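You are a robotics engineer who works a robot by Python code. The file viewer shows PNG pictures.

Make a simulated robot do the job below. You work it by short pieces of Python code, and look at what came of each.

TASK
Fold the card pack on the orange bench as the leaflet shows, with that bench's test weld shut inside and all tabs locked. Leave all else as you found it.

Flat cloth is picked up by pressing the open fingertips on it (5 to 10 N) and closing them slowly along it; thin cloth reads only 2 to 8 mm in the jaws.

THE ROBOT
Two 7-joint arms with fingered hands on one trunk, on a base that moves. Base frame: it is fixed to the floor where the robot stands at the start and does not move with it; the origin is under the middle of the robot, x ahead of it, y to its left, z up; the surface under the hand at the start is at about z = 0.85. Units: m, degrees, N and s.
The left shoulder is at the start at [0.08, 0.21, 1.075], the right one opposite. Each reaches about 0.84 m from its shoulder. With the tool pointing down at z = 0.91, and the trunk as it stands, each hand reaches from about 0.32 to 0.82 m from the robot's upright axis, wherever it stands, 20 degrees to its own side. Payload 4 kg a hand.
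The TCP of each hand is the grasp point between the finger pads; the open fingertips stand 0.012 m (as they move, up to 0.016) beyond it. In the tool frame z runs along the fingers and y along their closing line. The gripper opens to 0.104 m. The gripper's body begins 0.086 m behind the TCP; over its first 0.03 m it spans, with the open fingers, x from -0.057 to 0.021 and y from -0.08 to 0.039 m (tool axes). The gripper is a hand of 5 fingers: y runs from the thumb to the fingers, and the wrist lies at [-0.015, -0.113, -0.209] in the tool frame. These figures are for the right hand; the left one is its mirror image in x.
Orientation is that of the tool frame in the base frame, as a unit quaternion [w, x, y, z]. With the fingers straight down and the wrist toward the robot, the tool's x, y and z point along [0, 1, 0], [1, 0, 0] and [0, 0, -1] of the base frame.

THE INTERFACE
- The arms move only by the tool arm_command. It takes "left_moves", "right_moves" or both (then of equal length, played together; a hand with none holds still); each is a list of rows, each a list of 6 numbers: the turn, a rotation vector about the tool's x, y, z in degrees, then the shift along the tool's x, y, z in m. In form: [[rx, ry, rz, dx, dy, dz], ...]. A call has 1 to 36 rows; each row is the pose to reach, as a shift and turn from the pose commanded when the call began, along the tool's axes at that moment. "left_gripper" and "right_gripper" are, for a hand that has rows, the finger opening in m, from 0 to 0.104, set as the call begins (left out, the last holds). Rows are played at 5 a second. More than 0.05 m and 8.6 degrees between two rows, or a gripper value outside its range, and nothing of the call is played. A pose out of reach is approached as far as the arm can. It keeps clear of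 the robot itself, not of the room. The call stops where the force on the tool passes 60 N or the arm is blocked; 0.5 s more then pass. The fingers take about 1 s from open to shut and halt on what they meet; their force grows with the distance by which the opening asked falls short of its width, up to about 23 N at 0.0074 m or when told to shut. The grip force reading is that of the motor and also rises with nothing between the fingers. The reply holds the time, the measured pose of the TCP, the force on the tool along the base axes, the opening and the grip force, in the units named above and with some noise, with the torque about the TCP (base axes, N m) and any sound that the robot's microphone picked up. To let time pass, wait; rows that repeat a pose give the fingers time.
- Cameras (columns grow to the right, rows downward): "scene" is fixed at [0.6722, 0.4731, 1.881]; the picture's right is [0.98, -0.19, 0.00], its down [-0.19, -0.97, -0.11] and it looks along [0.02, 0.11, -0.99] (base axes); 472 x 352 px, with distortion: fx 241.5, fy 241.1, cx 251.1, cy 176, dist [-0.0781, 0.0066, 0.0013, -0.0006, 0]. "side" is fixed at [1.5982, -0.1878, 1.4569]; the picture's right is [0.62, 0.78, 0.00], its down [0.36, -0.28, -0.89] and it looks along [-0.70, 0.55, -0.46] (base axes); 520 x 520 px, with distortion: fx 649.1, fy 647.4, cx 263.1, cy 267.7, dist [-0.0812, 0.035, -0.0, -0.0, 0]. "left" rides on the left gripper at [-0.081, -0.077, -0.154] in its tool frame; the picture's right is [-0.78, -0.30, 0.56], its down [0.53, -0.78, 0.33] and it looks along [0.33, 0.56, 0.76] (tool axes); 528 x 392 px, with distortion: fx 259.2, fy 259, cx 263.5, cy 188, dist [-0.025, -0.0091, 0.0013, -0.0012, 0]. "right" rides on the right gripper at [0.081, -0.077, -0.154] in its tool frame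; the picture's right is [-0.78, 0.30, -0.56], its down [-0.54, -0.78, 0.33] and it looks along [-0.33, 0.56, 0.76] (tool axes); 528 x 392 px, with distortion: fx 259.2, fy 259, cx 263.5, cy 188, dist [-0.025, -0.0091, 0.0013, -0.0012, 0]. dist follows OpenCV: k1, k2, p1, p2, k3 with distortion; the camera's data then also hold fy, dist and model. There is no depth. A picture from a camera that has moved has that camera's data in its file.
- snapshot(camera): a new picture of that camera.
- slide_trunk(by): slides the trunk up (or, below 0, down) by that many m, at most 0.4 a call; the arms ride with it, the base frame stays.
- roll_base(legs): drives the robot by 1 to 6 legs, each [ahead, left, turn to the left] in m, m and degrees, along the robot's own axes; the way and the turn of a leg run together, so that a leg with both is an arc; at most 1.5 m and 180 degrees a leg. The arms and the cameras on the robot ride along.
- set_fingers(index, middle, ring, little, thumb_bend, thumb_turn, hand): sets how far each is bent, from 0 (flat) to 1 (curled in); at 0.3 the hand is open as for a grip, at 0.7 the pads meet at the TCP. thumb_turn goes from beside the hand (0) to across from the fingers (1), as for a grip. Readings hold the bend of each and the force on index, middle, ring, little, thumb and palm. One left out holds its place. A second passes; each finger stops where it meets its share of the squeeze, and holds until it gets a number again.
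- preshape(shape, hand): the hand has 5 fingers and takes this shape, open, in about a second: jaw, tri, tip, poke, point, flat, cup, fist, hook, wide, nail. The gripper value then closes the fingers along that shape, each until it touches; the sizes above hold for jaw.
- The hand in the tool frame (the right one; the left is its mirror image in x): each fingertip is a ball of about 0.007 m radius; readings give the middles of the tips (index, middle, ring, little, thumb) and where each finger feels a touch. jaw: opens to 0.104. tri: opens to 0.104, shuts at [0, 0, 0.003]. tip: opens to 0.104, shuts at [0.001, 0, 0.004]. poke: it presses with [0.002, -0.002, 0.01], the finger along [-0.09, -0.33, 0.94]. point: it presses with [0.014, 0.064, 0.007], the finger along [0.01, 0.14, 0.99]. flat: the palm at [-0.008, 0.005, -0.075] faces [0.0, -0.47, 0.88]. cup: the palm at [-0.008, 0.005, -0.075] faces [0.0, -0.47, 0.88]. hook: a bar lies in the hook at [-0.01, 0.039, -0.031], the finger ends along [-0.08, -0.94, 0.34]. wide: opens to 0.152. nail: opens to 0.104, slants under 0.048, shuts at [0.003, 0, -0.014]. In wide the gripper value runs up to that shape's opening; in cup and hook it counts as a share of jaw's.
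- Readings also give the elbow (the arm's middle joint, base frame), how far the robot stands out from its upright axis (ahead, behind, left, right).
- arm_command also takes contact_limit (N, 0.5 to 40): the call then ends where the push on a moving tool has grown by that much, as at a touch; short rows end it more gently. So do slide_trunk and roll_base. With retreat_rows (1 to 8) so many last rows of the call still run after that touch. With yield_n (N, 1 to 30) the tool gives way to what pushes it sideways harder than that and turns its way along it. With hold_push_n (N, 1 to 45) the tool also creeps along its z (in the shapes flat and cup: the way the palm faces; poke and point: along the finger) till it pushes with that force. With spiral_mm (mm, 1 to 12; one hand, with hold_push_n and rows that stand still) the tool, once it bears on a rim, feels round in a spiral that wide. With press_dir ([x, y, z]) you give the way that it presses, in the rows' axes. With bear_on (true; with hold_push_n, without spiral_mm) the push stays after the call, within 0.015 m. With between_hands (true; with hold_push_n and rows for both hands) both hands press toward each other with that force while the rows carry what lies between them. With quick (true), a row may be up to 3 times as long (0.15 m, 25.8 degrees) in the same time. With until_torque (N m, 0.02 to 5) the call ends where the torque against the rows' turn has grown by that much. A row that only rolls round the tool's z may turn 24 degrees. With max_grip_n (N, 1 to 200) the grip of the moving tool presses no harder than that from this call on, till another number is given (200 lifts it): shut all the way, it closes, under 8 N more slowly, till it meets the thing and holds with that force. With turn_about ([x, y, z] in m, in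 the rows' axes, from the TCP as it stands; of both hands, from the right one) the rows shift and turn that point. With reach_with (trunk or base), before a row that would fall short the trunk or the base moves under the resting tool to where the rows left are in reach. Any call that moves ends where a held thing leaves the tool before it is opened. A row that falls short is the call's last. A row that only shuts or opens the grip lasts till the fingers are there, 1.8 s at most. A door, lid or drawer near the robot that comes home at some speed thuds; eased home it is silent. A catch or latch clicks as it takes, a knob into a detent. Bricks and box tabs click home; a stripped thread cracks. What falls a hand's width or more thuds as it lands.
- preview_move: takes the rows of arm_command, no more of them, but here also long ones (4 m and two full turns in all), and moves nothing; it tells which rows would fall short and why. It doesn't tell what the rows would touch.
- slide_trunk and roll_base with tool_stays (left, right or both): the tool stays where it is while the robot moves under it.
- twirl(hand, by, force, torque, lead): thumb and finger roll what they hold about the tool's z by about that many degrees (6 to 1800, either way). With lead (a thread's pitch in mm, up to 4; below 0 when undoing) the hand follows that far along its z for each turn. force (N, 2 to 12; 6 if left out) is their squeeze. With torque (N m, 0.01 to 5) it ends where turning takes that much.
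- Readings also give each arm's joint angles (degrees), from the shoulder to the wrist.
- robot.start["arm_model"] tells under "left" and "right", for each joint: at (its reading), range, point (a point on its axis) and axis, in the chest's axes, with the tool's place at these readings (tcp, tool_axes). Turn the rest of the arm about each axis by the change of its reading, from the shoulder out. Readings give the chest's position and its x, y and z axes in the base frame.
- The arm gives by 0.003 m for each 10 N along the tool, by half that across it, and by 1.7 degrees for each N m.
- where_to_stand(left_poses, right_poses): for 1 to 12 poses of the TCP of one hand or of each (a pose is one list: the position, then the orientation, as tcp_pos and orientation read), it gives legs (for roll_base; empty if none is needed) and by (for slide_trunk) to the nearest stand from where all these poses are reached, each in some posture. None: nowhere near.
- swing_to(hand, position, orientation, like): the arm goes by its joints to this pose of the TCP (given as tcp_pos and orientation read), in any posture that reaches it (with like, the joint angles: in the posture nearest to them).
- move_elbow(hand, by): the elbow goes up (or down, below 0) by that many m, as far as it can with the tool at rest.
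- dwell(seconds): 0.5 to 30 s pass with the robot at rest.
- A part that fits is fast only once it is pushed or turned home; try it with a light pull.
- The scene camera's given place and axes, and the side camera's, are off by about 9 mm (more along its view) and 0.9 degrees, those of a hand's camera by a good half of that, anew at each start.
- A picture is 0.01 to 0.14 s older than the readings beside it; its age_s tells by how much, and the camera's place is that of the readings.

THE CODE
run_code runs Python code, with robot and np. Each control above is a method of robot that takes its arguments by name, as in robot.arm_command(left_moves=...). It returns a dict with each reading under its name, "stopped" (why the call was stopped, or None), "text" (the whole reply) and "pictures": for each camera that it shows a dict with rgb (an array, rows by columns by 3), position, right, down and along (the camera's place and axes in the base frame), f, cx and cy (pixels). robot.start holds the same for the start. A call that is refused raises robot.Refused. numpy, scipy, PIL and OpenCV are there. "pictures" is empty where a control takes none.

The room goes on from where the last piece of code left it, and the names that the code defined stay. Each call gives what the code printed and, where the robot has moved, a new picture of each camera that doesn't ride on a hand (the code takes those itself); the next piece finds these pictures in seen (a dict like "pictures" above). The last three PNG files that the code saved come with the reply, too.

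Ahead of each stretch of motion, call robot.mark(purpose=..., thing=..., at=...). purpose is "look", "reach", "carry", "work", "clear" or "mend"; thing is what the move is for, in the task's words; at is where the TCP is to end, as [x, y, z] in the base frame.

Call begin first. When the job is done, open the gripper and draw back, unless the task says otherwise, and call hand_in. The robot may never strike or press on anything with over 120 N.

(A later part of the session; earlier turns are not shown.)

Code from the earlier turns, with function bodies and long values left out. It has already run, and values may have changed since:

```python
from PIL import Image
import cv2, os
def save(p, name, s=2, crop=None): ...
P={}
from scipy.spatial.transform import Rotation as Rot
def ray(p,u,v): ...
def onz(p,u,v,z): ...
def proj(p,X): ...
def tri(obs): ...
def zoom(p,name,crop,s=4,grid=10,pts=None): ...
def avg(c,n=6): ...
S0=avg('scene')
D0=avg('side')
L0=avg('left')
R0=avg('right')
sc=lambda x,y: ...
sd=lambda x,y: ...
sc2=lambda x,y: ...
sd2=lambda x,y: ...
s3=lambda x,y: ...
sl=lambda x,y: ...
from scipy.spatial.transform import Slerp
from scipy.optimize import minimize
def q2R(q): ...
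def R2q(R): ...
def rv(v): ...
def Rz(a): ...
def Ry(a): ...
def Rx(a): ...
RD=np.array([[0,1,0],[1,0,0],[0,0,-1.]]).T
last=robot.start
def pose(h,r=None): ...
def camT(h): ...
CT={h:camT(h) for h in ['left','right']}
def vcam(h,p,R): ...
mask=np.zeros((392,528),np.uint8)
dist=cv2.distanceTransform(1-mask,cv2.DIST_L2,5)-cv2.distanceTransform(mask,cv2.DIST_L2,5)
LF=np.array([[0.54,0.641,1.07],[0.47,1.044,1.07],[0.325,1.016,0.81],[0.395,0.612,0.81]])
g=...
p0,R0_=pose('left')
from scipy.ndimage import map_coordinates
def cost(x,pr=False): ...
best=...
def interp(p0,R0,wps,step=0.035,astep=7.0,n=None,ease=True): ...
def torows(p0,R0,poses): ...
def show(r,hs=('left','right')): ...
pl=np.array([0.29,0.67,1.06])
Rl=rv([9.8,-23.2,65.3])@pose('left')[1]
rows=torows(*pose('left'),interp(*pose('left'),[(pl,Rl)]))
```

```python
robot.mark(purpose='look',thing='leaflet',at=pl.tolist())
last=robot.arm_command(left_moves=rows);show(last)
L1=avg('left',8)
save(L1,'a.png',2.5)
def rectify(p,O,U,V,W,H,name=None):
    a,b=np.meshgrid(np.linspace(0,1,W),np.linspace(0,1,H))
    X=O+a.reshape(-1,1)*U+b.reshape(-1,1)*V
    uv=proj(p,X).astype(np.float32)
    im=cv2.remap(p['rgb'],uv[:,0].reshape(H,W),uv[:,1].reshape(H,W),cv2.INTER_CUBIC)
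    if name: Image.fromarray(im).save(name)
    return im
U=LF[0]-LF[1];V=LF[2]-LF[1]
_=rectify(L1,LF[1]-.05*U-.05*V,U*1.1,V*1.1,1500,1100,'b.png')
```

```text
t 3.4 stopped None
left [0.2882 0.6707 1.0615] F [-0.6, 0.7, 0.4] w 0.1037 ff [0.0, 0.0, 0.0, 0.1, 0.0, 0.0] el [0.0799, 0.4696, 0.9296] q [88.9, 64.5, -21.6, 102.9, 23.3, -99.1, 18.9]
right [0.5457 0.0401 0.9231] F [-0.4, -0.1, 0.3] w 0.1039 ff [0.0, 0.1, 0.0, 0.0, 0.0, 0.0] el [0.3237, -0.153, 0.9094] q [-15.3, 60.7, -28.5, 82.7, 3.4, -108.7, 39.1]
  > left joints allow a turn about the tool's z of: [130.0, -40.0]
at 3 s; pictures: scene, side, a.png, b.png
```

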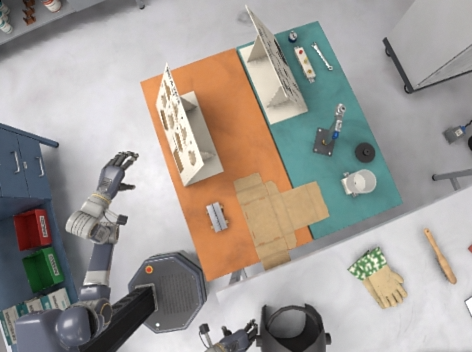

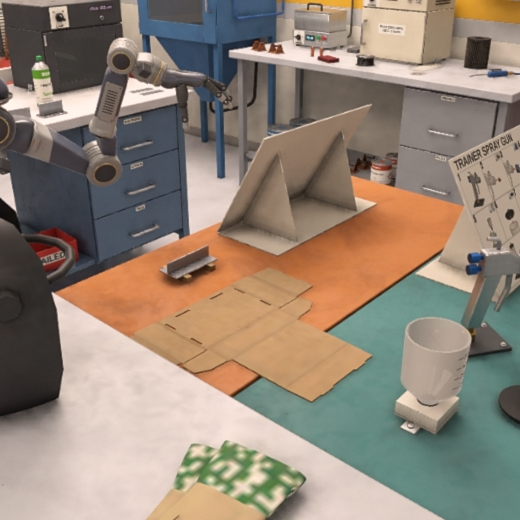

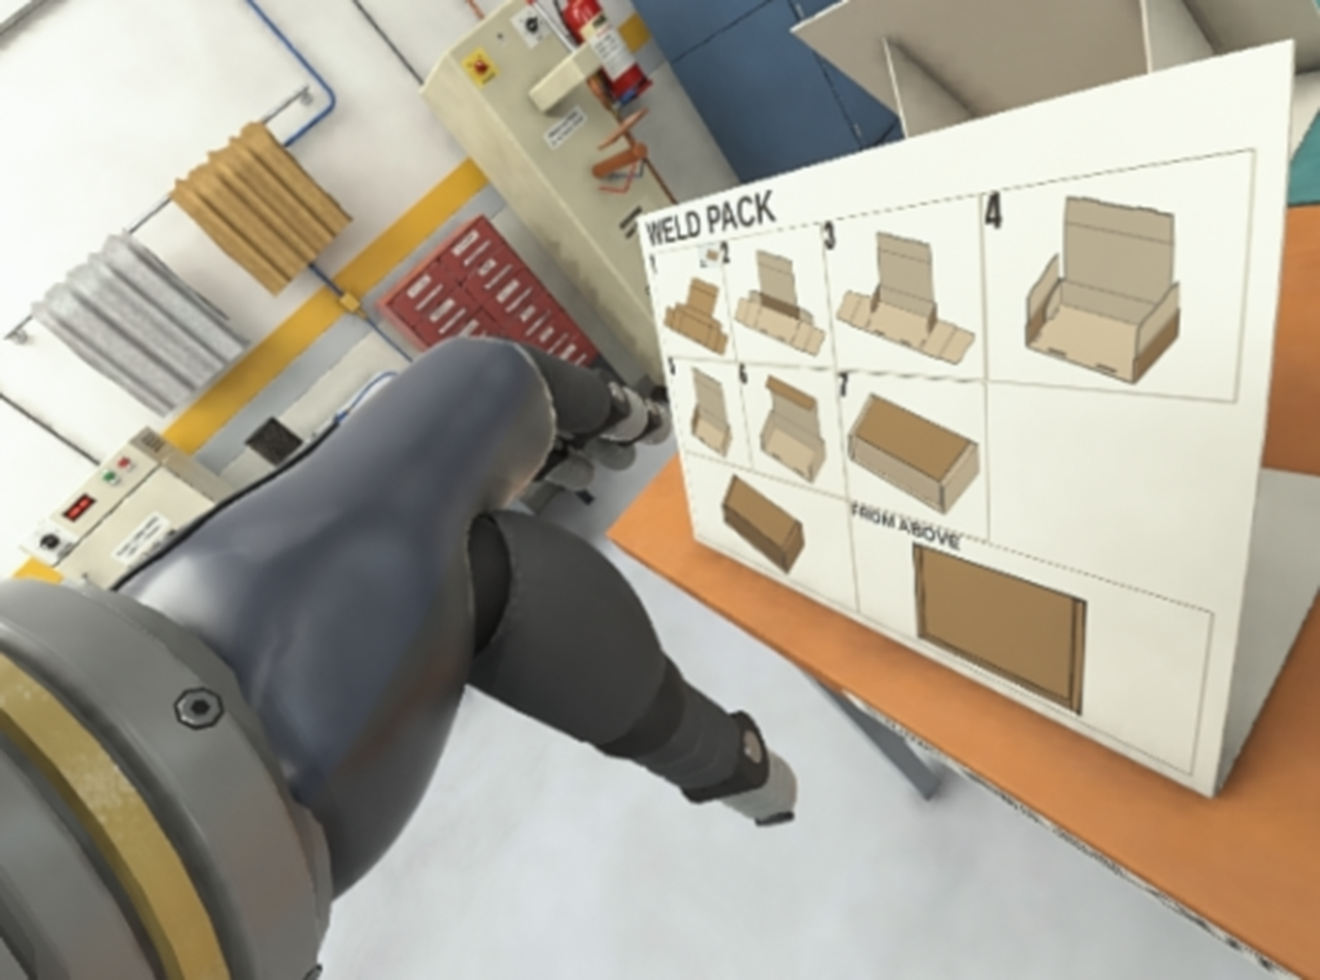

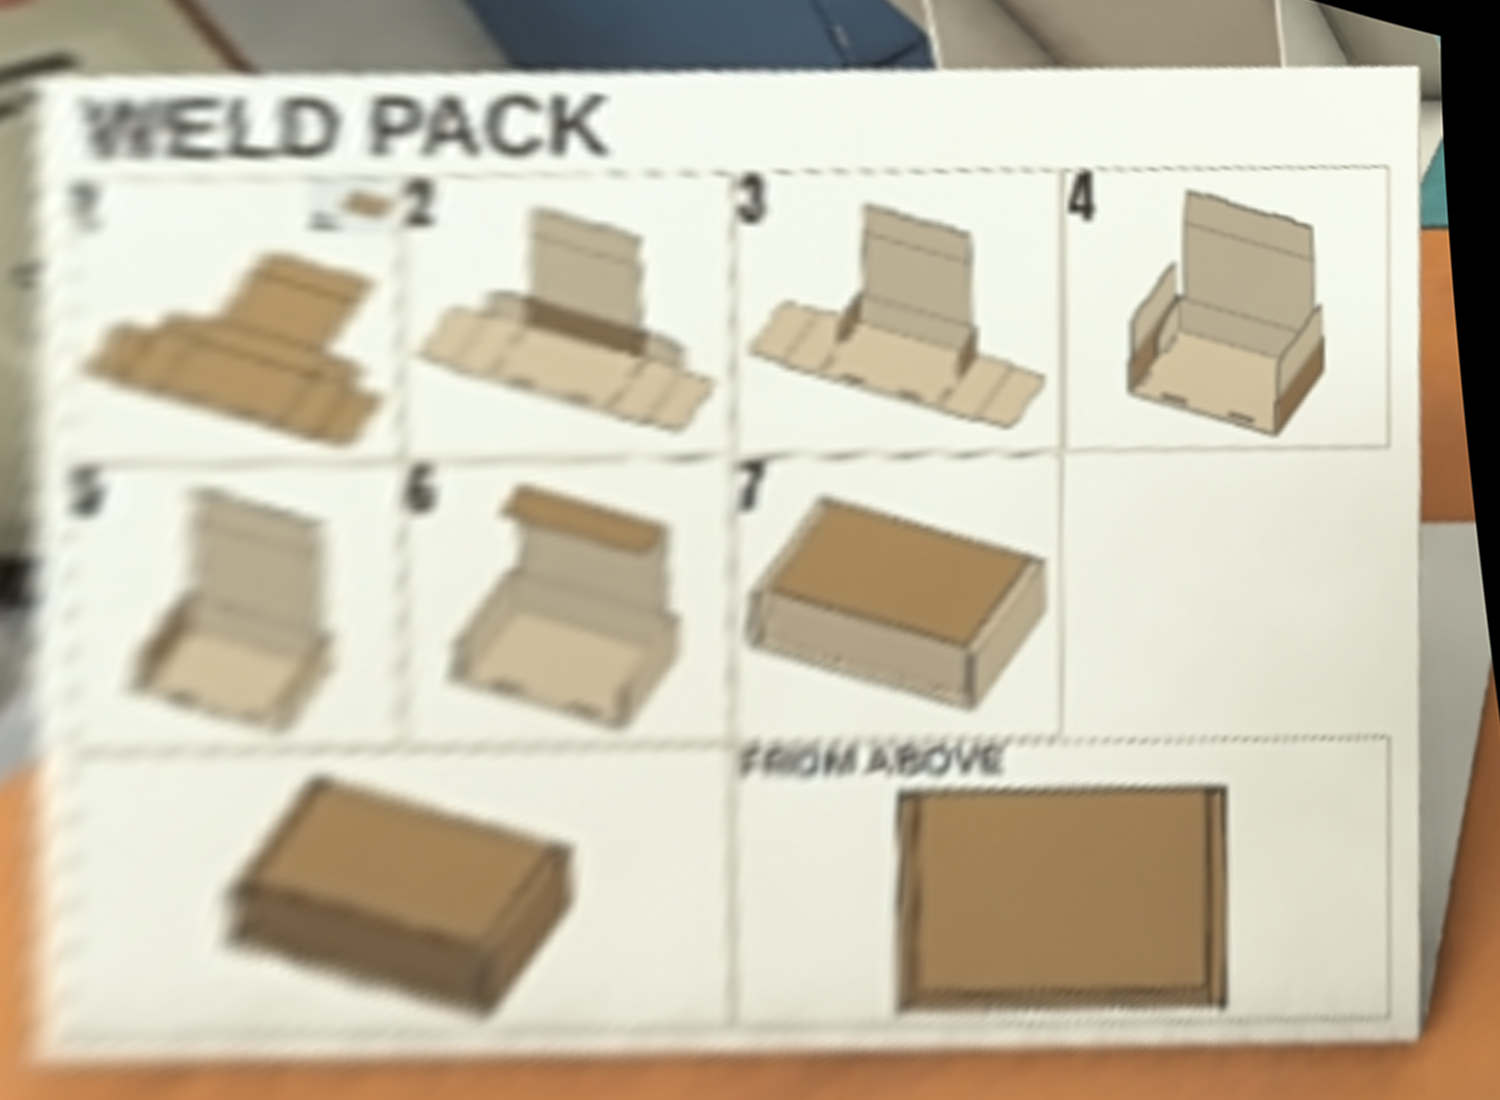

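```python
TH=9.7
C0=np.array([0.70,0.40,0.80])
def toC(X): return (np.array(X)-C0)@Rz(TH)
for k,(u,v,z) in {'legfoot':(920,437,0),'whiteleg foot':(985,380,0),'bar end':(562,700,0.0),'bar':(320,772,0.0),'bar2':(500,690,0.03),'front edge':(1056,143,.8),'front edge2':(270,735,.8),'right edge':(900,3,.8),'right edge2':(1056,45,.8)}.items():
    X=onz(L0,u/2,v/2,z);print(k,X,toC(X))
for k,(u,v,z) in {'helmet corner':(483,288,.85),'helmet front':(600,398,.85),'white corner':(72,558,.85),'white edge':(380,0,.85)}.items():
    X=onz(R0,u/2,v/2,z);print(k,X,toC(X))
for x in LF: print(toC(x))
zoom(L1,'a.png',(270,270,340,345),14)
zoom(L1,'b.png',(200,135,290,215),12)
zoom(L1,'c.png',(255,85,335,150),14)
```

```text
legfoot [0.4666 0.2466 0.    ] [-0.2559 -0.1119 -0.8   ]
whiteleg foot [0.5011 0.1074 0.    ] [-0.2454 -0.2549 -0.8   ]
bar end [0.3063 1.108  0.    ] [-0.2688  0.7643 -0.8   ]
bar [0.3549 1.9195 0.    ] [-0.0841  1.5559 -0.8   ]
bar2 [0.368  1.2375 0.03  ] [-0.1861  0.8814 -0.77  ]
front edge [0.4115 0.2342 0.8   ] [-0.3123 -0.1148  0.    ]
front edge2 [0.3243 0.9043 0.8   ] [-0.2854  0.5604  0.    ]
right edge [0.5603 0.2124 0.8   ] [-0.1693 -0.1614  0.    ]
right edge2 [0.4624 0.1895 0.8   ] [-0.2697 -0.1675  0.    ]
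helmet corner [0.6672 0.0675 0.85  ] [-0.0884 -0.3222  0.05  ]
helmet front [ 0.6512 -0.0306  0.85  ] [-0.1206 -0.4162  0.05  ]
white corner [0.4692 0.1492 0.85  ] [-0.2697 -0.2084  0.05  ]
white edge [0.8177 0.2167 0.85  ] [ 0.0851 -0.2005  0.05  ]
[-0.1171  0.2645  0.27  ]
[-0.1182  0.6735  0.27  ]
[-0.2658  0.6704  0.01  ]
[-0.2649  0.2604  0.01  ]
at 3 s; pictures: a.png, b.png, c.png
```

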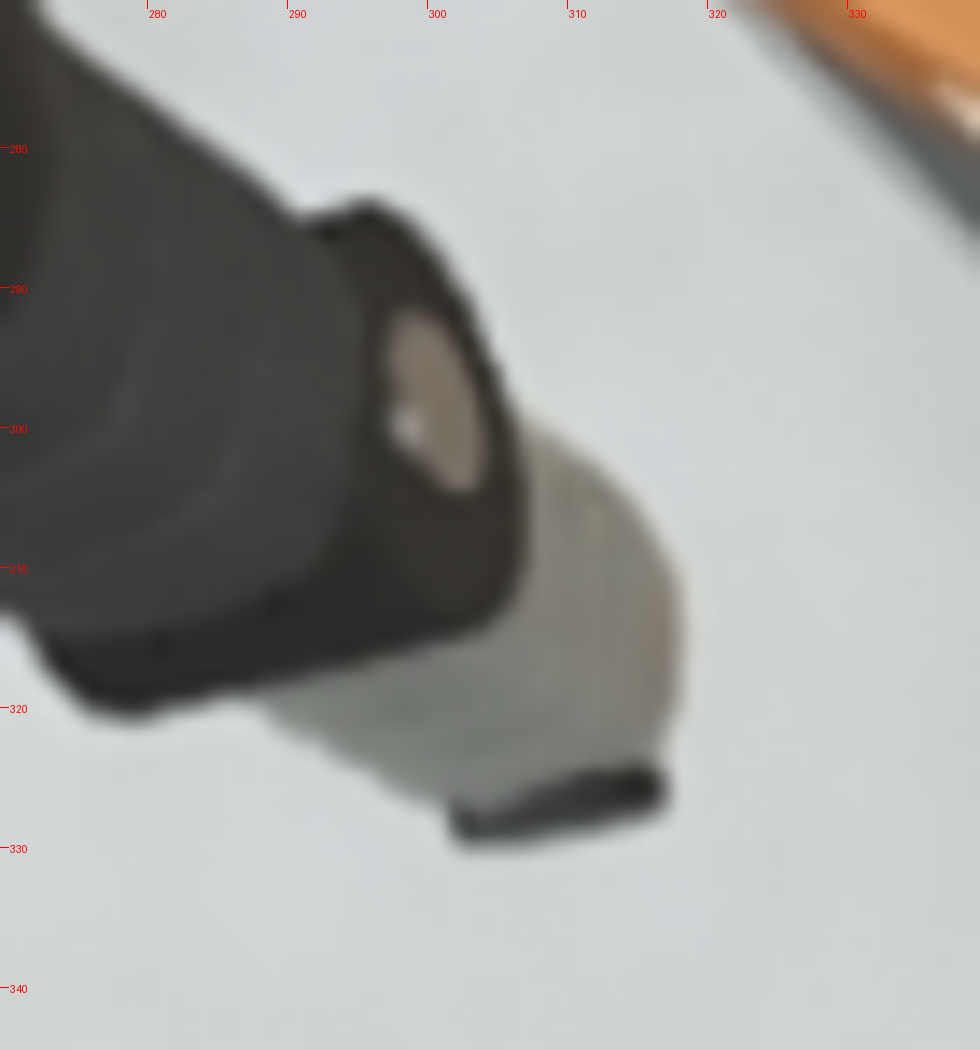

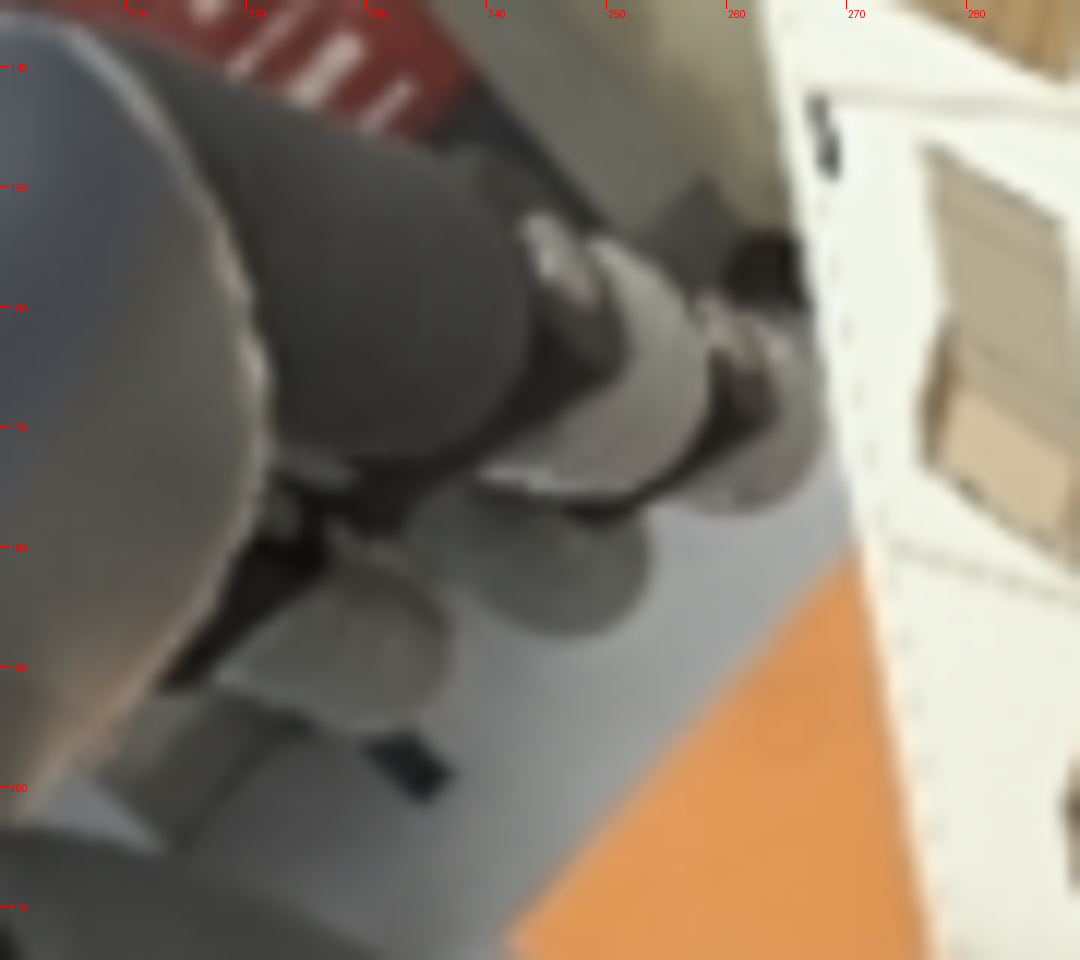

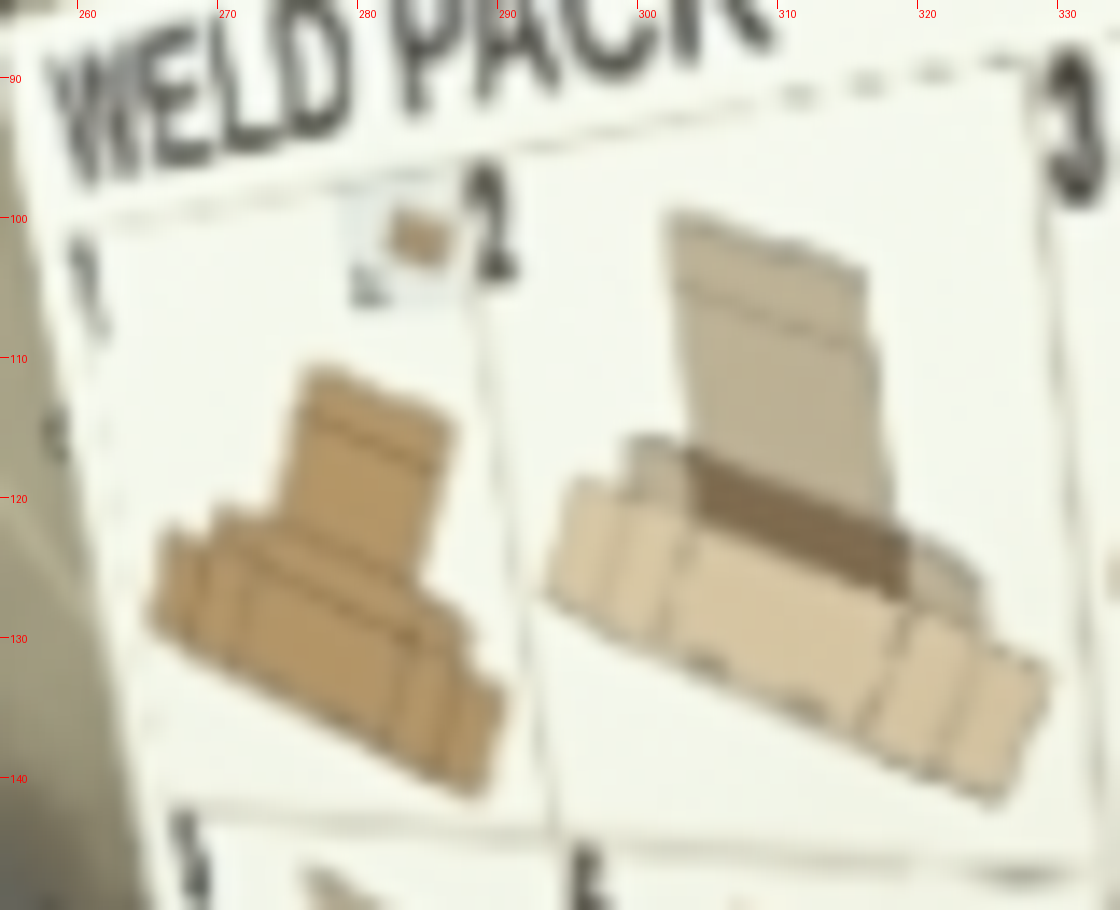

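```python
from scipy.optimize import least_squares
AM=robot.start['arm_model']
def rodr(a,t):
    K=np.array([[0,-a[2],a[1]],[a[2],0,-a[0]],[-a[1],a[0],0]]); return np.eye(3)+np.sin(t)*K+(1-np.cos(t))*K@K
AMn={h:dict(at=np.array(AM[h]['at']),pt=np.array(AM[h]['point']),ax=np.array([np.array(a)/np.linalg.norm(a) for a in AM[h]['axis']]),tcp=np.array(AM[h]['tcp']),R=Rot.from_matrix(np.array(AM[h]['tool_axes']).T).as_matrix(),rg=np.array(AM[h]['range'])) for h in AM}
def fk(h,q):
    m=AMn[h];R=np.eye(3);t=np.zeros(3);pts=[]
    for i in range(7):
        pts.append(R@m['pt'][i]+t)
        Ri=rodr(m['ax'][i],np.radians(q[i]-m['at'][i])); ti=m['pt'][i]-Ri@m['pt'][i]
        t=R@ti+t;R=R@Ri
    return R@m['tcp']+t,R@m['R'],np.array(pts)
def ik(h,p,R,q0,w=0.002):
    m=AMn[h]
    def f(q):
        a,B,_=fk(h,q); return np.concatenate([(a-p)*100,Rot.from_matrix(B@R.T).as_rotvec()*30,(q-q0)*w])
    s=least_squares(f,np.clip(q0,m['rg'][:,0]+2.1,m['rg'][:,1]-2.1),bounds=(m['rg'][:,0]+2,m['rg'][:,1]-2))
    a,B,pts=fk(h,s.x); return s.x,np.linalg.norm(a-p),np.degrees(Rot.from_matrix(B@R.T).magnitude()),pts
QN={'right':np.array([-5,55,-28,70,3,-90,30.]),'left':np.array([-5,55,-28,70,3,-90,30.])}
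for h in AM: print(h,fk(h,QN[h])[0],fk(h,QN[h])[2][[1,3,5]])
for q in ([5,55,28,70,-3,-90,-30.],[-5,55,-28,70,3,-90,30.]): print(fk('left',np.array(q))[0])
print(fk('left',last['left_joint angles'])[0]+last['chest position'],last['left_tcp_pos'])
def test(h,pc,Rc,rob,q0=None):
    q,e,a,pts=ik(h,np.array(pc)-rob,Rc,QN[h] if q0 is None else q0)
    print(h,pc,'err %.3f %.1f'%(e,a),'q',q.round(0),'el',(pts[3]+rob).round(2),'wr',(pts[5]+rob).round(2))
    return q
```

```text
left [ 0.6266  0.0438 -0.2355] [[ 0.0776  0.2083  0.0006]
 [ 0.3135  0.1974 -0.1854]
 [ 0.5154  0.0433 -0.0245]]
right [ 0.6267 -0.0465 -0.2356] [[ 0.0776 -0.2118 -0.0001]
 [ 0.3136 -0.2003 -0.1861]
 [ 0.5155 -0.0468 -0.0246]]
[ 0.6256  0.3435 -0.2333]
[ 0.6266  0.0438 -0.2355]
[0.2858 0.6691 1.0654] [0.2882, 0.6707, 1.0615]
at 3 s; pictures: none, as the robot has not moved
```

```python
for rob in [np.array([-.58,-.05,.355]),np.array([-.58,-.10,.40])]:
    print(rob)
    test('left',[.07,.12,.01],RD,rob)
    test('left',[.07,.12,.01],Rx(-20)@RD,rob)
    test('right',[-.03,0,.01],Ry(-20)@RD,rob)
    test('right',[.07,-.08,.01],RD,rob)
    test('left',[-.03,.12,.05],Rz(-90)@RD,rob)
    test('left',[-.03,.12,.05],Rz(-60)@RD,rob)
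    test('left',[-.03,-.08,.05],Rz(-90)@RD,rob)
    test('right',[-.03,.12,.05],Rz(90)@RD,rob)
    test('right',[-.03,.22,.01],Rz(90)@RD,rob)
    test('right',[-.03,-.08,.05],Rz(90)@RD,rob)
    test('right',[-.03,-.08,.05],Rz(90)@Rx(0)@Ry(0)@RD@Ry(0),rob)
    test('right',[-.03,-.08,.05],Ry(-40)@Rz(90)@RD,rob)
    test('right',[-.03,-.08,.07],Ry(-70)@Rz(90)@RD,rob)
    test('left',[-.03,.12,.05],Ry(-40)@Rz(-90)@RD,rob)
    test('right',[0,0,.17],Ry(-70)@RD,rob)
    test('right',[0.03,0,.2],RD,rob)
```

```text
[-0.58  -0.05   0.355]
left [0.07, 0.12, 0.01] err 0.000 0.0 q [ 11.  42. -25.  67.   9. -69.  13.] el [-0.32  0.2   0.12] wr [-0.04  0.14  0.22]
left [0.07, 0.12, 0.01] err 0.000 0.0 q [ 14.  40. -14.  64.  27. -66.   4.] el [-0.33  0.2   0.11] wr [-0.04  0.21  0.2 ]
right [-0.03, 0, 0.01] err 0.000 0.0 q [-11.  28. -42.  82. -28. -69.  57.] el [-0.37 -0.25  0.08] wr [-0.21 -0.02  0.17]
right [0.07, -0.08, 0.01] err 0.000 0.0 q [ -6.  48. -29.  58.   2. -69.  32.] el [-0.29 -0.25  0.14] wr [-0.04 -0.1   0.22]
left [-0.03, 0.12, 0.05] err 0.000 0.0 q [  16.   50.  -15.   59.   51. -106.  -81.] el [-0.29  0.22  0.15] wr [-0.01  0.23  0.26]
left [-0.03, 0.12, 0.05] err 0.000 0.0 q [ 20.  40. -18.  77.  44. -94. -53.] el [-0.34  0.23  0.11] wr [-0.07  0.23  0.26]
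left [-0.03, -0.08, 0.05] err 0.000 0.0 q [ -6.  52. -18.  56.  49. -90. -63.] el [-0.28  0.14  0.16] wr [-0.01  0.03  0.26]
right [-0.03, 0.12, 0.05] err 0.000 0.0 q [-25.  64. -14.  33.  44. -76. -60.] el [-0.26 -0.16  0.21] wr [-0.01  0.01  0.26]
right [-0.03, 0.22, 0.01] err 0.018 2.5 q [-37.  75.  -1.   4.  35. -57. -65.] el [-0.28 -0.09  0.26] wr [-0.04  0.09  0.22]
right [-0.03, -0.08, 0.05] err 0.000 0.0 q [  1.  50. -18.  59.  50. -95. -67.] el [-0.28 -0.27  0.15] wr [-0.01 -0.19  0.26]
right [-0.03, -0.08, 0.05] err 0.000 0.0 q [  1.  50. -18.  59.  50. -95. -67.] el [-0.28 -0.27  0.15] wr [-0.01 -0.19  0.26]
right [-0.03, -0.08, 0.05] err 0.000 0.0 q [ 20.  27. -41.  94.  40. -65. -78.] el [-0.39 -0.32  0.08] wr [-0.15 -0.19  0.22]
right [-0.03, -0.08, 0.07] err 0.000 0.0 q [  46.   61. -113.  101.  -26.  -25.   12.] el [-0.33 -0.47  0.22] wr [-0.22 -0.19  0.16]
left [-0.03, 0.12, 0.05] err 0.000 0.0 q [  28.   23.  -20.   93.   50.  -82. -103.] el [-0.41  0.21  0.07] wr [-0.15  0.23  0.22]
right [0, 0, 0.17] err 0.000 0.0 q [  7.  41. -84.  82. -67. -75.  97.] el [-0.31 -0.31  0.13] wr [-0.24 -0.02  0.13]
right [0.03, 0, 0.2] err 0.000 0.0 q [-17.  67. -27.  64.   4. -96.  36.] el [-0.24 -0.19  0.22] wr [-0.08 -0.02  0.41]
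[-0.58 -0.1   0.4 ]
left [0.07, 0.12, 0.01] err 0.000 0.0 q [ 16.  39. -24.  62.  12. -61.   5.] el [-0.34  0.16  0.16] wr [-0.04  0.13  0.22]
left [0.07, 0.12, 0.01] err 0.000 0.0 q [ 18.  39. -11.  56.  31. -61.  -7.] el [-0.34  0.17  0.16] wr [-0.04  0.21  0.2 ]
right [-0.03, 0, 0.01] err 0.000 0.0 q [-19.  33. -45.  67. -30. -66.  71.] el [-0.35 -0.28  0.14] wr [-0.21 -0.02  0.17]
right [0.07, -0.08, 0.01] err 0.000 0.0 q [-13.  50. -30.  45.  -0. -61.  40.] el [-0.29 -0.27  0.19] wr [-0.04 -0.1   0.22]
left [-0.03, 0.12, 0.05] err 0.000 0.0 q [  21.   49.  -14.   52.   49. -103.  -92.] el [-0.3   0.19  0.19] wr [-0.01  0.23  0.26]
left [-0.03, 0.12, 0.05] err 0.000 0.0 q [ 25.  38. -16.  71.  44. -92. -63.] el [-0.35  0.18  0.15] wr [-0.07  0.23  0.26]
left [-0.03, -0.08, 0.05] err 0.000 0.0 q [  0.  47. -18.  55.  49. -90. -71.] el [-0.29  0.12  0.18] wr [-0.01  0.03  0.26]
right [-0.03, 0.12, 0.05] err 0.000 0.1 q [-33.  74.  -0.   4.  35. -61. -69.] el [-0.26 -0.16  0.3 ] wr [-0.02  0.01  0.26]
right [-0.03, 0.22, 0.01] err 0.048 5.9 q [-41.  71.  -2.   4.  36. -48. -65.] el [-0.29 -0.13  0.28] wr [-0.07  0.07  0.23]
right [-0.03, -0.08, 0.05] err 0.000 0.0 q [ -5.  49. -19.  52.  49. -86. -68.] el [-0.29 -0.3   0.19] wr [-0.01 -0.19  0.26]
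right [-0.03, -0.08, 0.05] err 0.000 0.0 q [ -5.  49. -19.  52.  49. -86. -68.] el [-0.29 -0.3   0.19] wr [-0.01 -0.19  0.26]
right [-0.03, -0.08, 0.05] err 0.000 0.0 q [ 19.  29. -54.  86.  37. -53. -70.] el [-0.38 -0.37  0.13] wr [-0.15 -0.19  0.22]
right [-0.03, -0.08, 0.07] err 0.000 0.0 q [  36.   53. -111.   91.  -35.  -28.   16.] el [-0.32 -0.47  0.23] wr [-0.22 -0.19  0.16]
left [-0.03, 0.12, 0.05] err 0.000 0.0 q [  30.   22.  -14.   86.   52.  -82. -116.] el [-0.42  0.16  0.11] wr [-0.15  0.23  0.22]
right [0, 0, 0.17] err 0.000 0.0 q [ -7.  43. -82.  67. -66. -80. 105.] el [-0.3  -0.31  0.18] wr [-0.24 -0.02  0.13]
right [0.03, 0, 0.2] err 0.000 0.0 q [-23.  66. -28.  55.   2. -89.  42.] el [-0.25 -0.22  0.26] wr [-0.08 -0.02  0.41]
at 3 s; pictures: none, as the robot has not moved
```

```python
def plan2(wl=None,wr=None,step=0.035,astep=7.0,n=None,ease=True,base=None):
    out={};W={'left':wl,'right':wr};st={h:(base[h] if base and h in base else pose(h)) for h in W}
    if n is None: n=max(len(interp(*st[h],w,step,astep,ease=ease)) for h,w in W.items() if w)
    for h,w in W.items():
        if w: out[h+'_moves']=torows(*st[h],interp(*st[h],w,step,astep,n=n,ease=ease))
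    return out
robot.mark(purpose='reach',thing='card pack',at=[0.546,0.04,1.013])
last=robot.slide_trunk(by=0.09);show(last)
kw=plan2([([0.48,0.21,0.95],RD)],[([0.46,-0.06,0.95],RD)],step=.04)
pv=robot.preview_move(**kw);print(pv['text'])
```

```text
t 5.0 stopped None
left [0.2882 0.6704 1.1509] F [-1.0, -0.4, -1.2] w 0.1037 ff [0.1, 0.1, 0.1, 0.1, 0.0, 0.0] el [0.0766, 0.47, 1.0195] q [89.3, 64.4, -22.2, 103.0, 23.6, -98.9, 19.3]
right [0.5443 0.0407 1.0117] F [-1.6, 0.0, 0.6] w 0.1038 ff [0.0, 1.2, 0.0, 0.0, 0.0, 0.0] el [0.3263, -0.154, 1.0024] q [-15.2, 60.6, -28.7, 82.6, 3.5, -108.5, 39.2]
every row is in reach
left fingertips at the last pose, as now bent (base frame): [[0.538, 0.203, 0.948], [0.539, 0.22, 0.947], [0.54, 0.237, 0.951], [0.537, 0.252, 0.97], [0.421, 0.209, 0.949]]
right fingertips at the last pose, as now bent (base frame): [[0.517, -0.055, 0.948], [0.517, -0.072, 0.947], [0.518, -0.089, 0.951], [0.516, -0.104, 0.97], [0.4, -0.061, 0.949]]
at 5 s; pictures: scene, side
```

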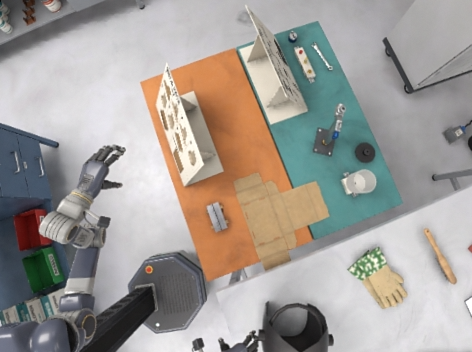

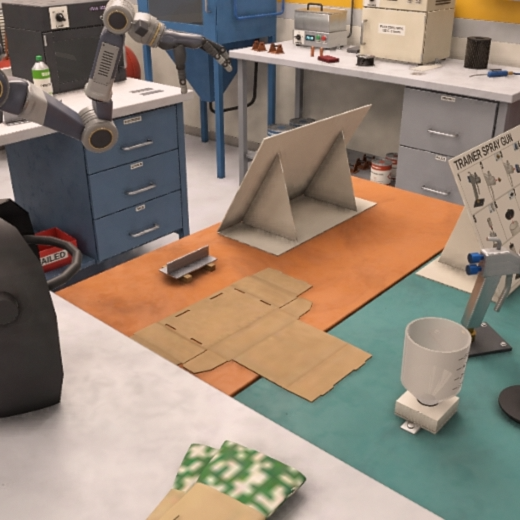

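```python
S1=avg('scene',4);D1=avg('side',4);R1=avg('right',4)
a=np.hstack([S0['rgb'][290:,190:350],S1['rgb'][290:,190:350]]);Image.fromarray(a).resize((a.shape[1]*5,a.shape[0]*5),Image.BICUBIC).save('a.png')
a=np.hstack([D0['rgb'][180:440,:120],D1['rgb'][180:440,:120]]);Image.fromarray(a).resize((a.shape[1]*4,a.shape[0]*4),Image.BICUBIC).save('b.png')
save(R1,'c.png',2)
print(last['text'])
```

```text
time: 5.0
left_tcp_pos: [0.2882, 0.6704, 1.1509]
left_orientation: [0.078, 0.201, 0.957, 0.193]
left_ft_force: [-1.0, -0.4, -1.2]
left_torque: [-0.03, 0.02, 0.01]
left_grip_width: 0.1037
left_grasp_force: 0.1
left_shape: jaw
left_bend: [0.3, 0.3, 0.3, 0.3, 0.3, 0.97]
left_finger forces: [0.1, 0.1, 0.1, 0.1, 0.0, 0.0]
left_fingertips: [[-0.0059, 0.0579, 0.0026], [0.0113, 0.0586, 0.0041], [0.0278, 0.0604, 0.0001], [0.0429, 0.0569, -0.0191], [0.0002, -0.0588, 0.0014]]
left_joint angles: [89.3, 64.4, -22.2, 103.0, 23.6, -98.9, 19.3]
left_elbow: [0.0766, 0.47, 1.0195]
right_tcp_pos: [0.5443, 0.0407, 1.0117]
right_orientation: [0.001, 0.707, 0.707, -0.002]
right_ft_force: [-1.6, 0.0, 0.6]
right_torque: [-0.03, 0.0, -0.01]
right_grip_width: 0.1038
right_grasp_force: 0.0
right_shape: jaw
right_bend: [0.3, 0.31, 0.3, 0.3, 0.3, 0.97]
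right_finger forces: [0.0, 1.2, 0.0, 0.0, 0.0, 0.0]
right_fingertips: [[0.0056, 0.058, 0.0029], [-0.0114, 0.0579, 0.0042], [-0.0278, 0.0588, 0.0004], [-0.0428, 0.057, -0.0196], [-0.0001, -0.0586, 0.002]]
right_touch: [-, [-0.0081, 0.0706, -0.0278], -, -, -]
right_joint angles: [-15.2, 60.6, -28.7, 82.6, 3.5, -108.5, 39.2]
right_elbow: [0.3263, -0.154, 1.0024]
trunk travel left (down, up): [-0.54, 0.3]
robot x, y, heading: [-0.0021, 0.0021, 0.2]
stands out: [0.62, 0.27, 0.743, 0.287]
chest position: [0.0019, 0.0015, 1.1642]
chest axes: [[1.0, 0.0, -0.0019], [0.0, 1.0, -0.0019], [0.0019, 0.0019, 1.0]]
at 5 s; pictures: a.png, b.png, c.png
```

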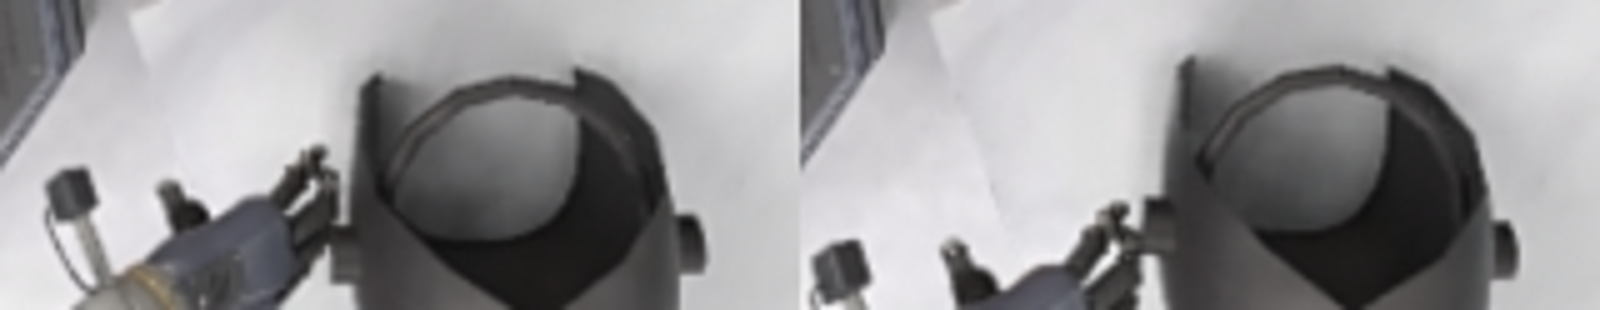

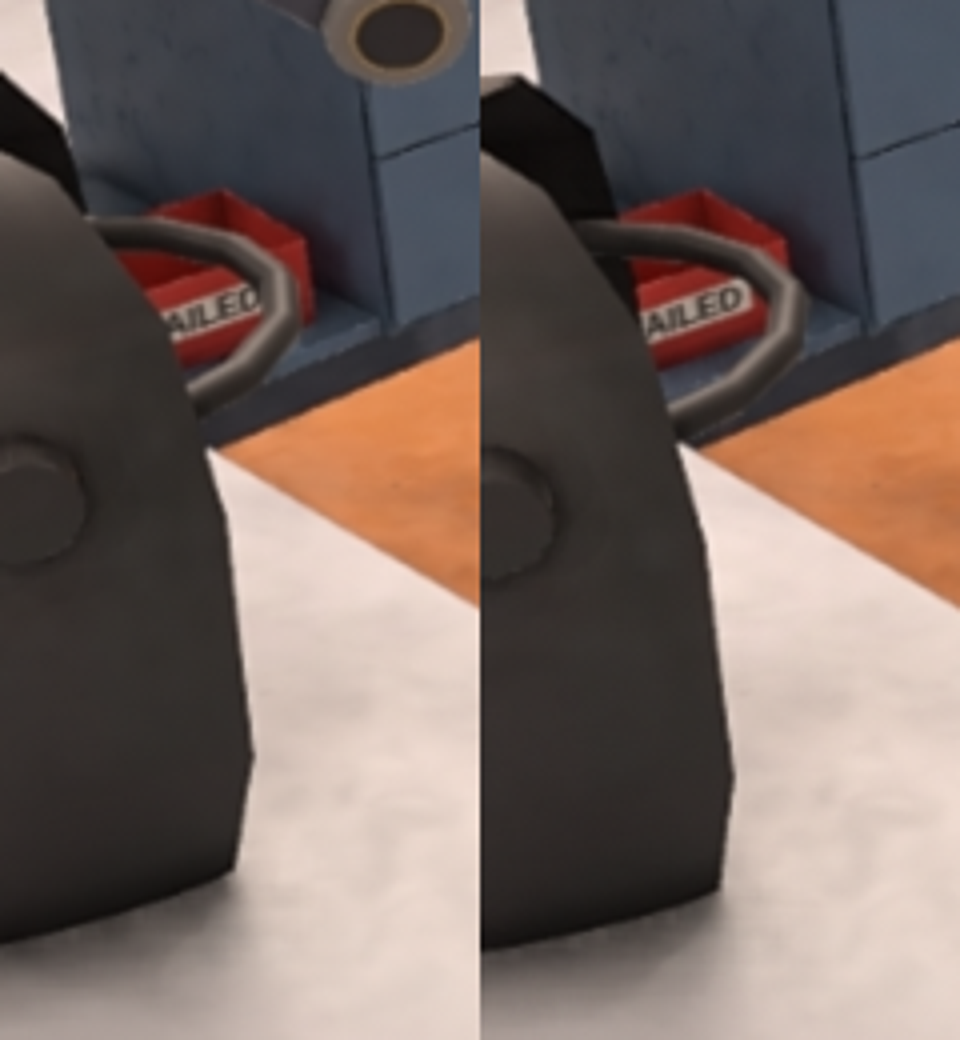

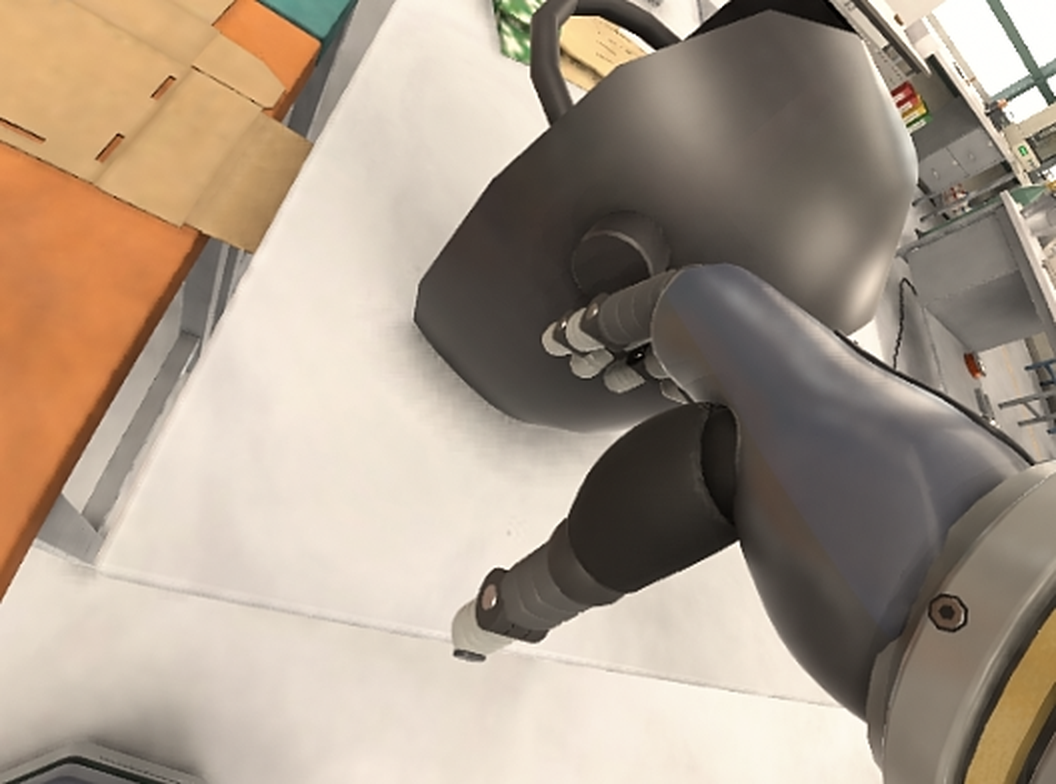

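```python
robot.mark(purpose='reach',thing='card pack',at=[0.46,-0.06,0.95])
kw=plan2([([0.48,0.21,0.95],RD)],[([0.50,0.04,1.012],RD),([0.46,-0.06,0.95],RD)],step=.04)
last=robot.arm_command(**kw);show(last)
L2=avg('left',4);R2=avg('right',4)
save(L2,'a.png',2);save(R2,'b.png',2)
```

```text
t 9.2 stopped None
left [0.4788 0.2107 0.9486] F [0.4, 0.3, -0.6] w 0.1037 ff [0.0, 0.0, 0.0, 0.0, 0.0, 0.0] el [0.2061, 0.414, 0.9841] q [53.7, 54.5, -65.6, 116.3, 37.3, -95.7, 37.1]
right [ 0.4588 -0.0609  0.9523] F [-0.3, 0.3, 0.3] w 0.1038 ff [0.0, 0.0, 0.0, 0.1, 0.1, 0.0] el [0.2578, -0.2407, 0.924] q [6.0, 39.5, -40.2, 113.8, 5.0, -113.1, 37.7]
  > left joints allow a turn about the tool's z of: [210.0, -130.0]
  > right joints allow a turn about the tool's z of: [0.0, -230.0]
at 9 s; pictures: scene, side, a.png, b.png
```

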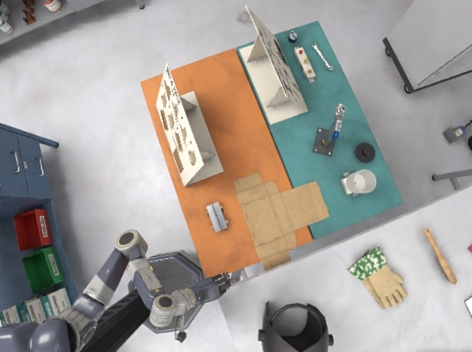

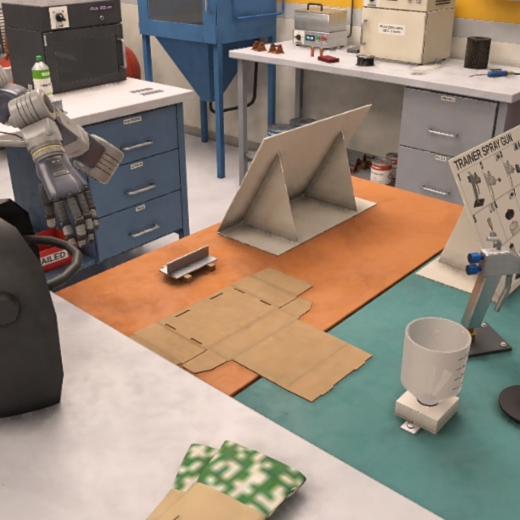

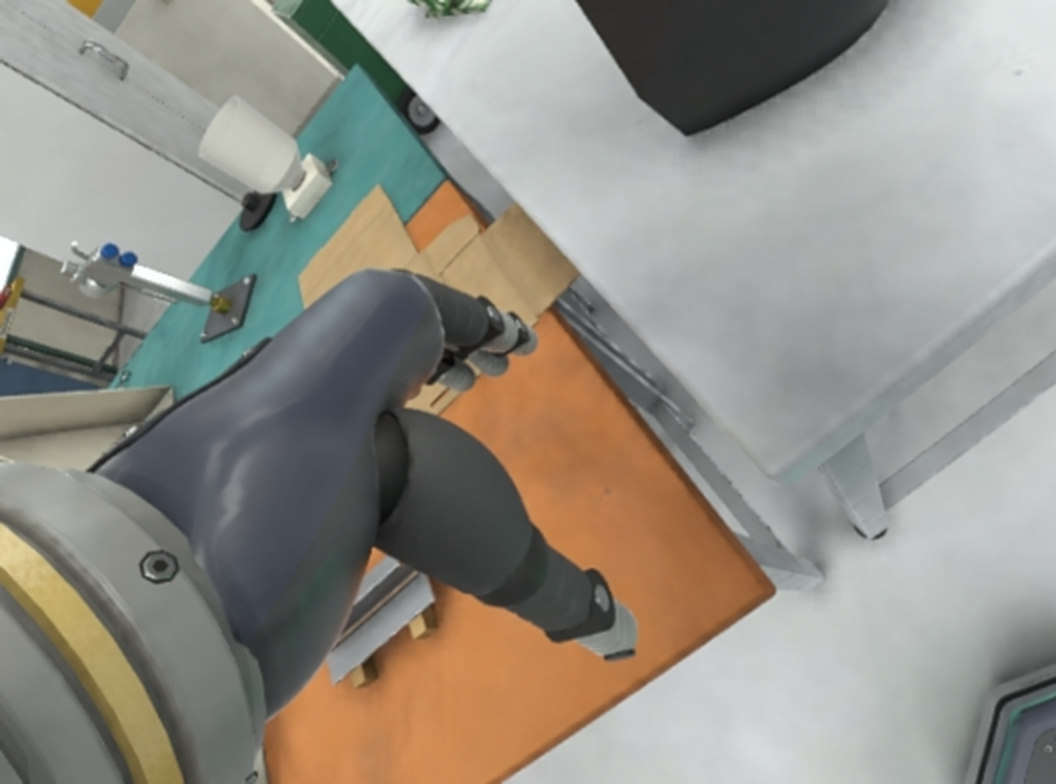

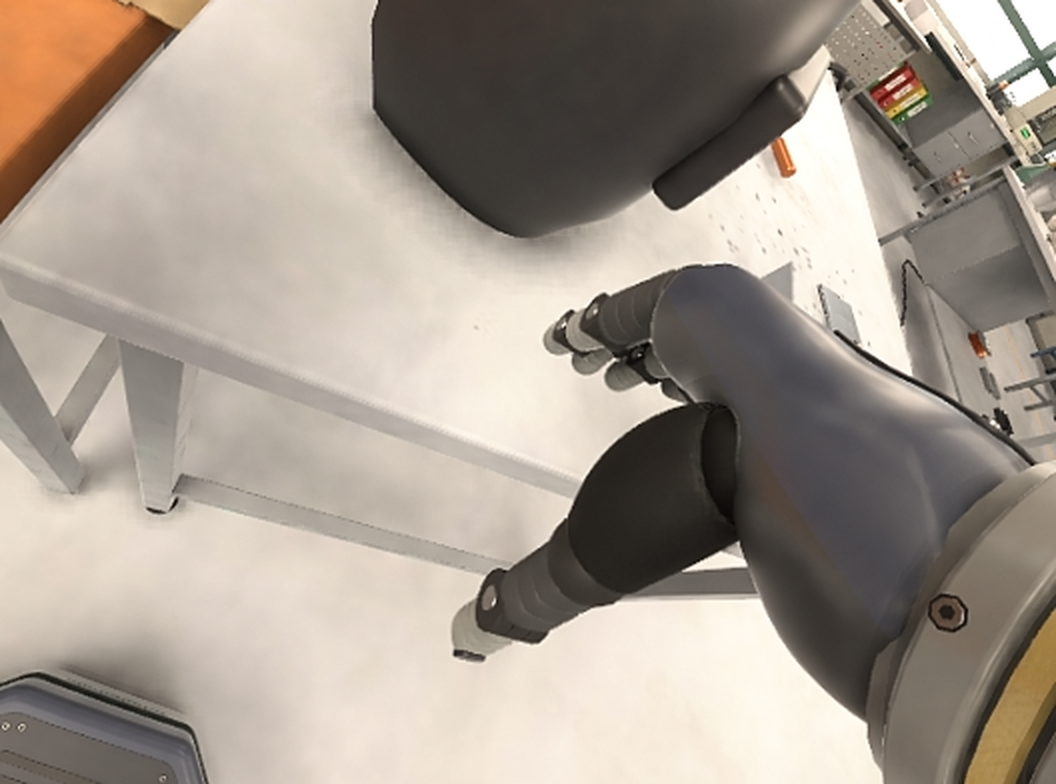

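```python
S1=avg('scene',4);D1=avg('side',4)
for p,u,v in [(L2,795,590),(L2,822,578),(L2,815,590),(R2,62,492),(R2,82,488),(L0,905,432),(L0,925,440),(L0,940,425)]:
    X=onz(p,u/2,v/2,0.0);print('leg',X,toC(X))
for p,u,v in [(L2,995,685),(L2,968,735),(R2,40,672),(R2,190,724),(R2,0,685)]:
    print('base',onz(p,u/2,v/2,0.15),onz(p,u/2,v/2,0.2))
print('band',tri([(S1,298,304),(D1,80,258)]))
print('corner',tri([(S1,267.5,302),(R1,497/2,175/2)]), toC(tri([(S1,267.5,302),(R1,497/2,175/2)])[0]))
print('corner low',tri([(L2,688/2,134/2),(R1,415/2,320/2),(R2,374/2,110/2)]))
print('white corner',tri([(L2,778/2,476/2),(R1,100/2,560/2),(R0,72/2,552/2)]))
```

```text
leg [0.4711 0.2671 0.    ] [-0.248  -0.0925 -0.8   ]
leg [0.4715 0.2154 0.    ] [-0.2563 -0.1434 -0.8   ]
leg [0.4586 0.2365 0.    ] [-0.2655 -0.1205 -0.8   ]
leg [0.4707 0.2369 0.    ] [-0.2535 -0.1221 -0.8   ]
leg [0.4885 0.2175 0.    ] [-0.2392 -0.1443 -0.8   ]
leg [0.4856 0.2606 0.    ] [-0.2348 -0.1013 -0.8   ]
leg [0.4584 0.2434 0.    ] [-0.2646 -0.1137 -0.8   ]
leg [0.4693 0.2091 0.    ] [-0.2596 -0.1493 -0.8   ]
base [0.2666 0.0837 0.15  ] [0.2736 0.086  0.2   ]
base [0.2264 0.1449 0.15  ] [0.2355 0.144  0.2   ]
base [0.2584 0.0932 0.15  ] [0.2649 0.0893 0.2   ]
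base [ 0.2603 -0.1057  0.15  ] [ 0.2667 -0.0992  0.2   ]
base [0.2306 0.1236 0.15  ] [0.2385 0.1181 0.2   ]
band (array([0.7658, 0.1202, 1.0439]), [np.float64(0.010030484300505177), np.float64(0.01003048430050513)])
corner (array([0.6636, 0.1119, 1.0052]), [np.float64(0.010267758095934339), np.float64(0.010267758095934307)]) [-0.0844 -0.2778  0.2052]
corner low (array([0.679 , 0.0785, 0.8489]), [np.float64(0.005731697247735708), np.float64(0.0038993849827990137), np.float64(0.002156590451508993)])
white corner (array([0.4717, 0.1505, 0.815 ]), [np.float64(0.00703955341899975), np.float64(0.003527975734943483), np.float64(0.004210482795930884)])
at 9 s; pictures: none, as the robot has not moved
```

```python
robot.mark(purpose='reach',thing='card pack',at=[0.61,0.25,0.95])
last=robot.roll_base(legs=[[0.05,0.205,9.5],[0.118,0.0,0]]);show(last);print(last['robot x, y, heading'])
L3=avg('left',6);R3=avg('right',6)
save(L3,'a.png',2.5);save(R3,'b.png',2.5)
```

```text
t 12.3 stopped None
left [0.5902 0.5098 0.949 ] F [0.1, 0.0, -0.8] w 0.1037 ff [0.1, 0.0, 0.2, 0.0, 0.0, 0.0] el [0.2897, 0.6665, 0.9862] q [53.7, 54.6, -65.6, 116.3, 37.4, -95.8, 37.1]
right [0.6142 0.2384 0.9513] F [-0.5, 0.4, 0.3] w 0.1038 ff [0.1, 0.1, 0.1, 0.0, 0.0, 0.1] el [0.4437, 0.0299, 0.9258] q [6.0, 39.6, -40.2, 113.8, 5.1, -113.2, 37.6]
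[0.1508, 0.2276, 9.2]
at 12 s; pictures: scene, side, a.png, b.png
```

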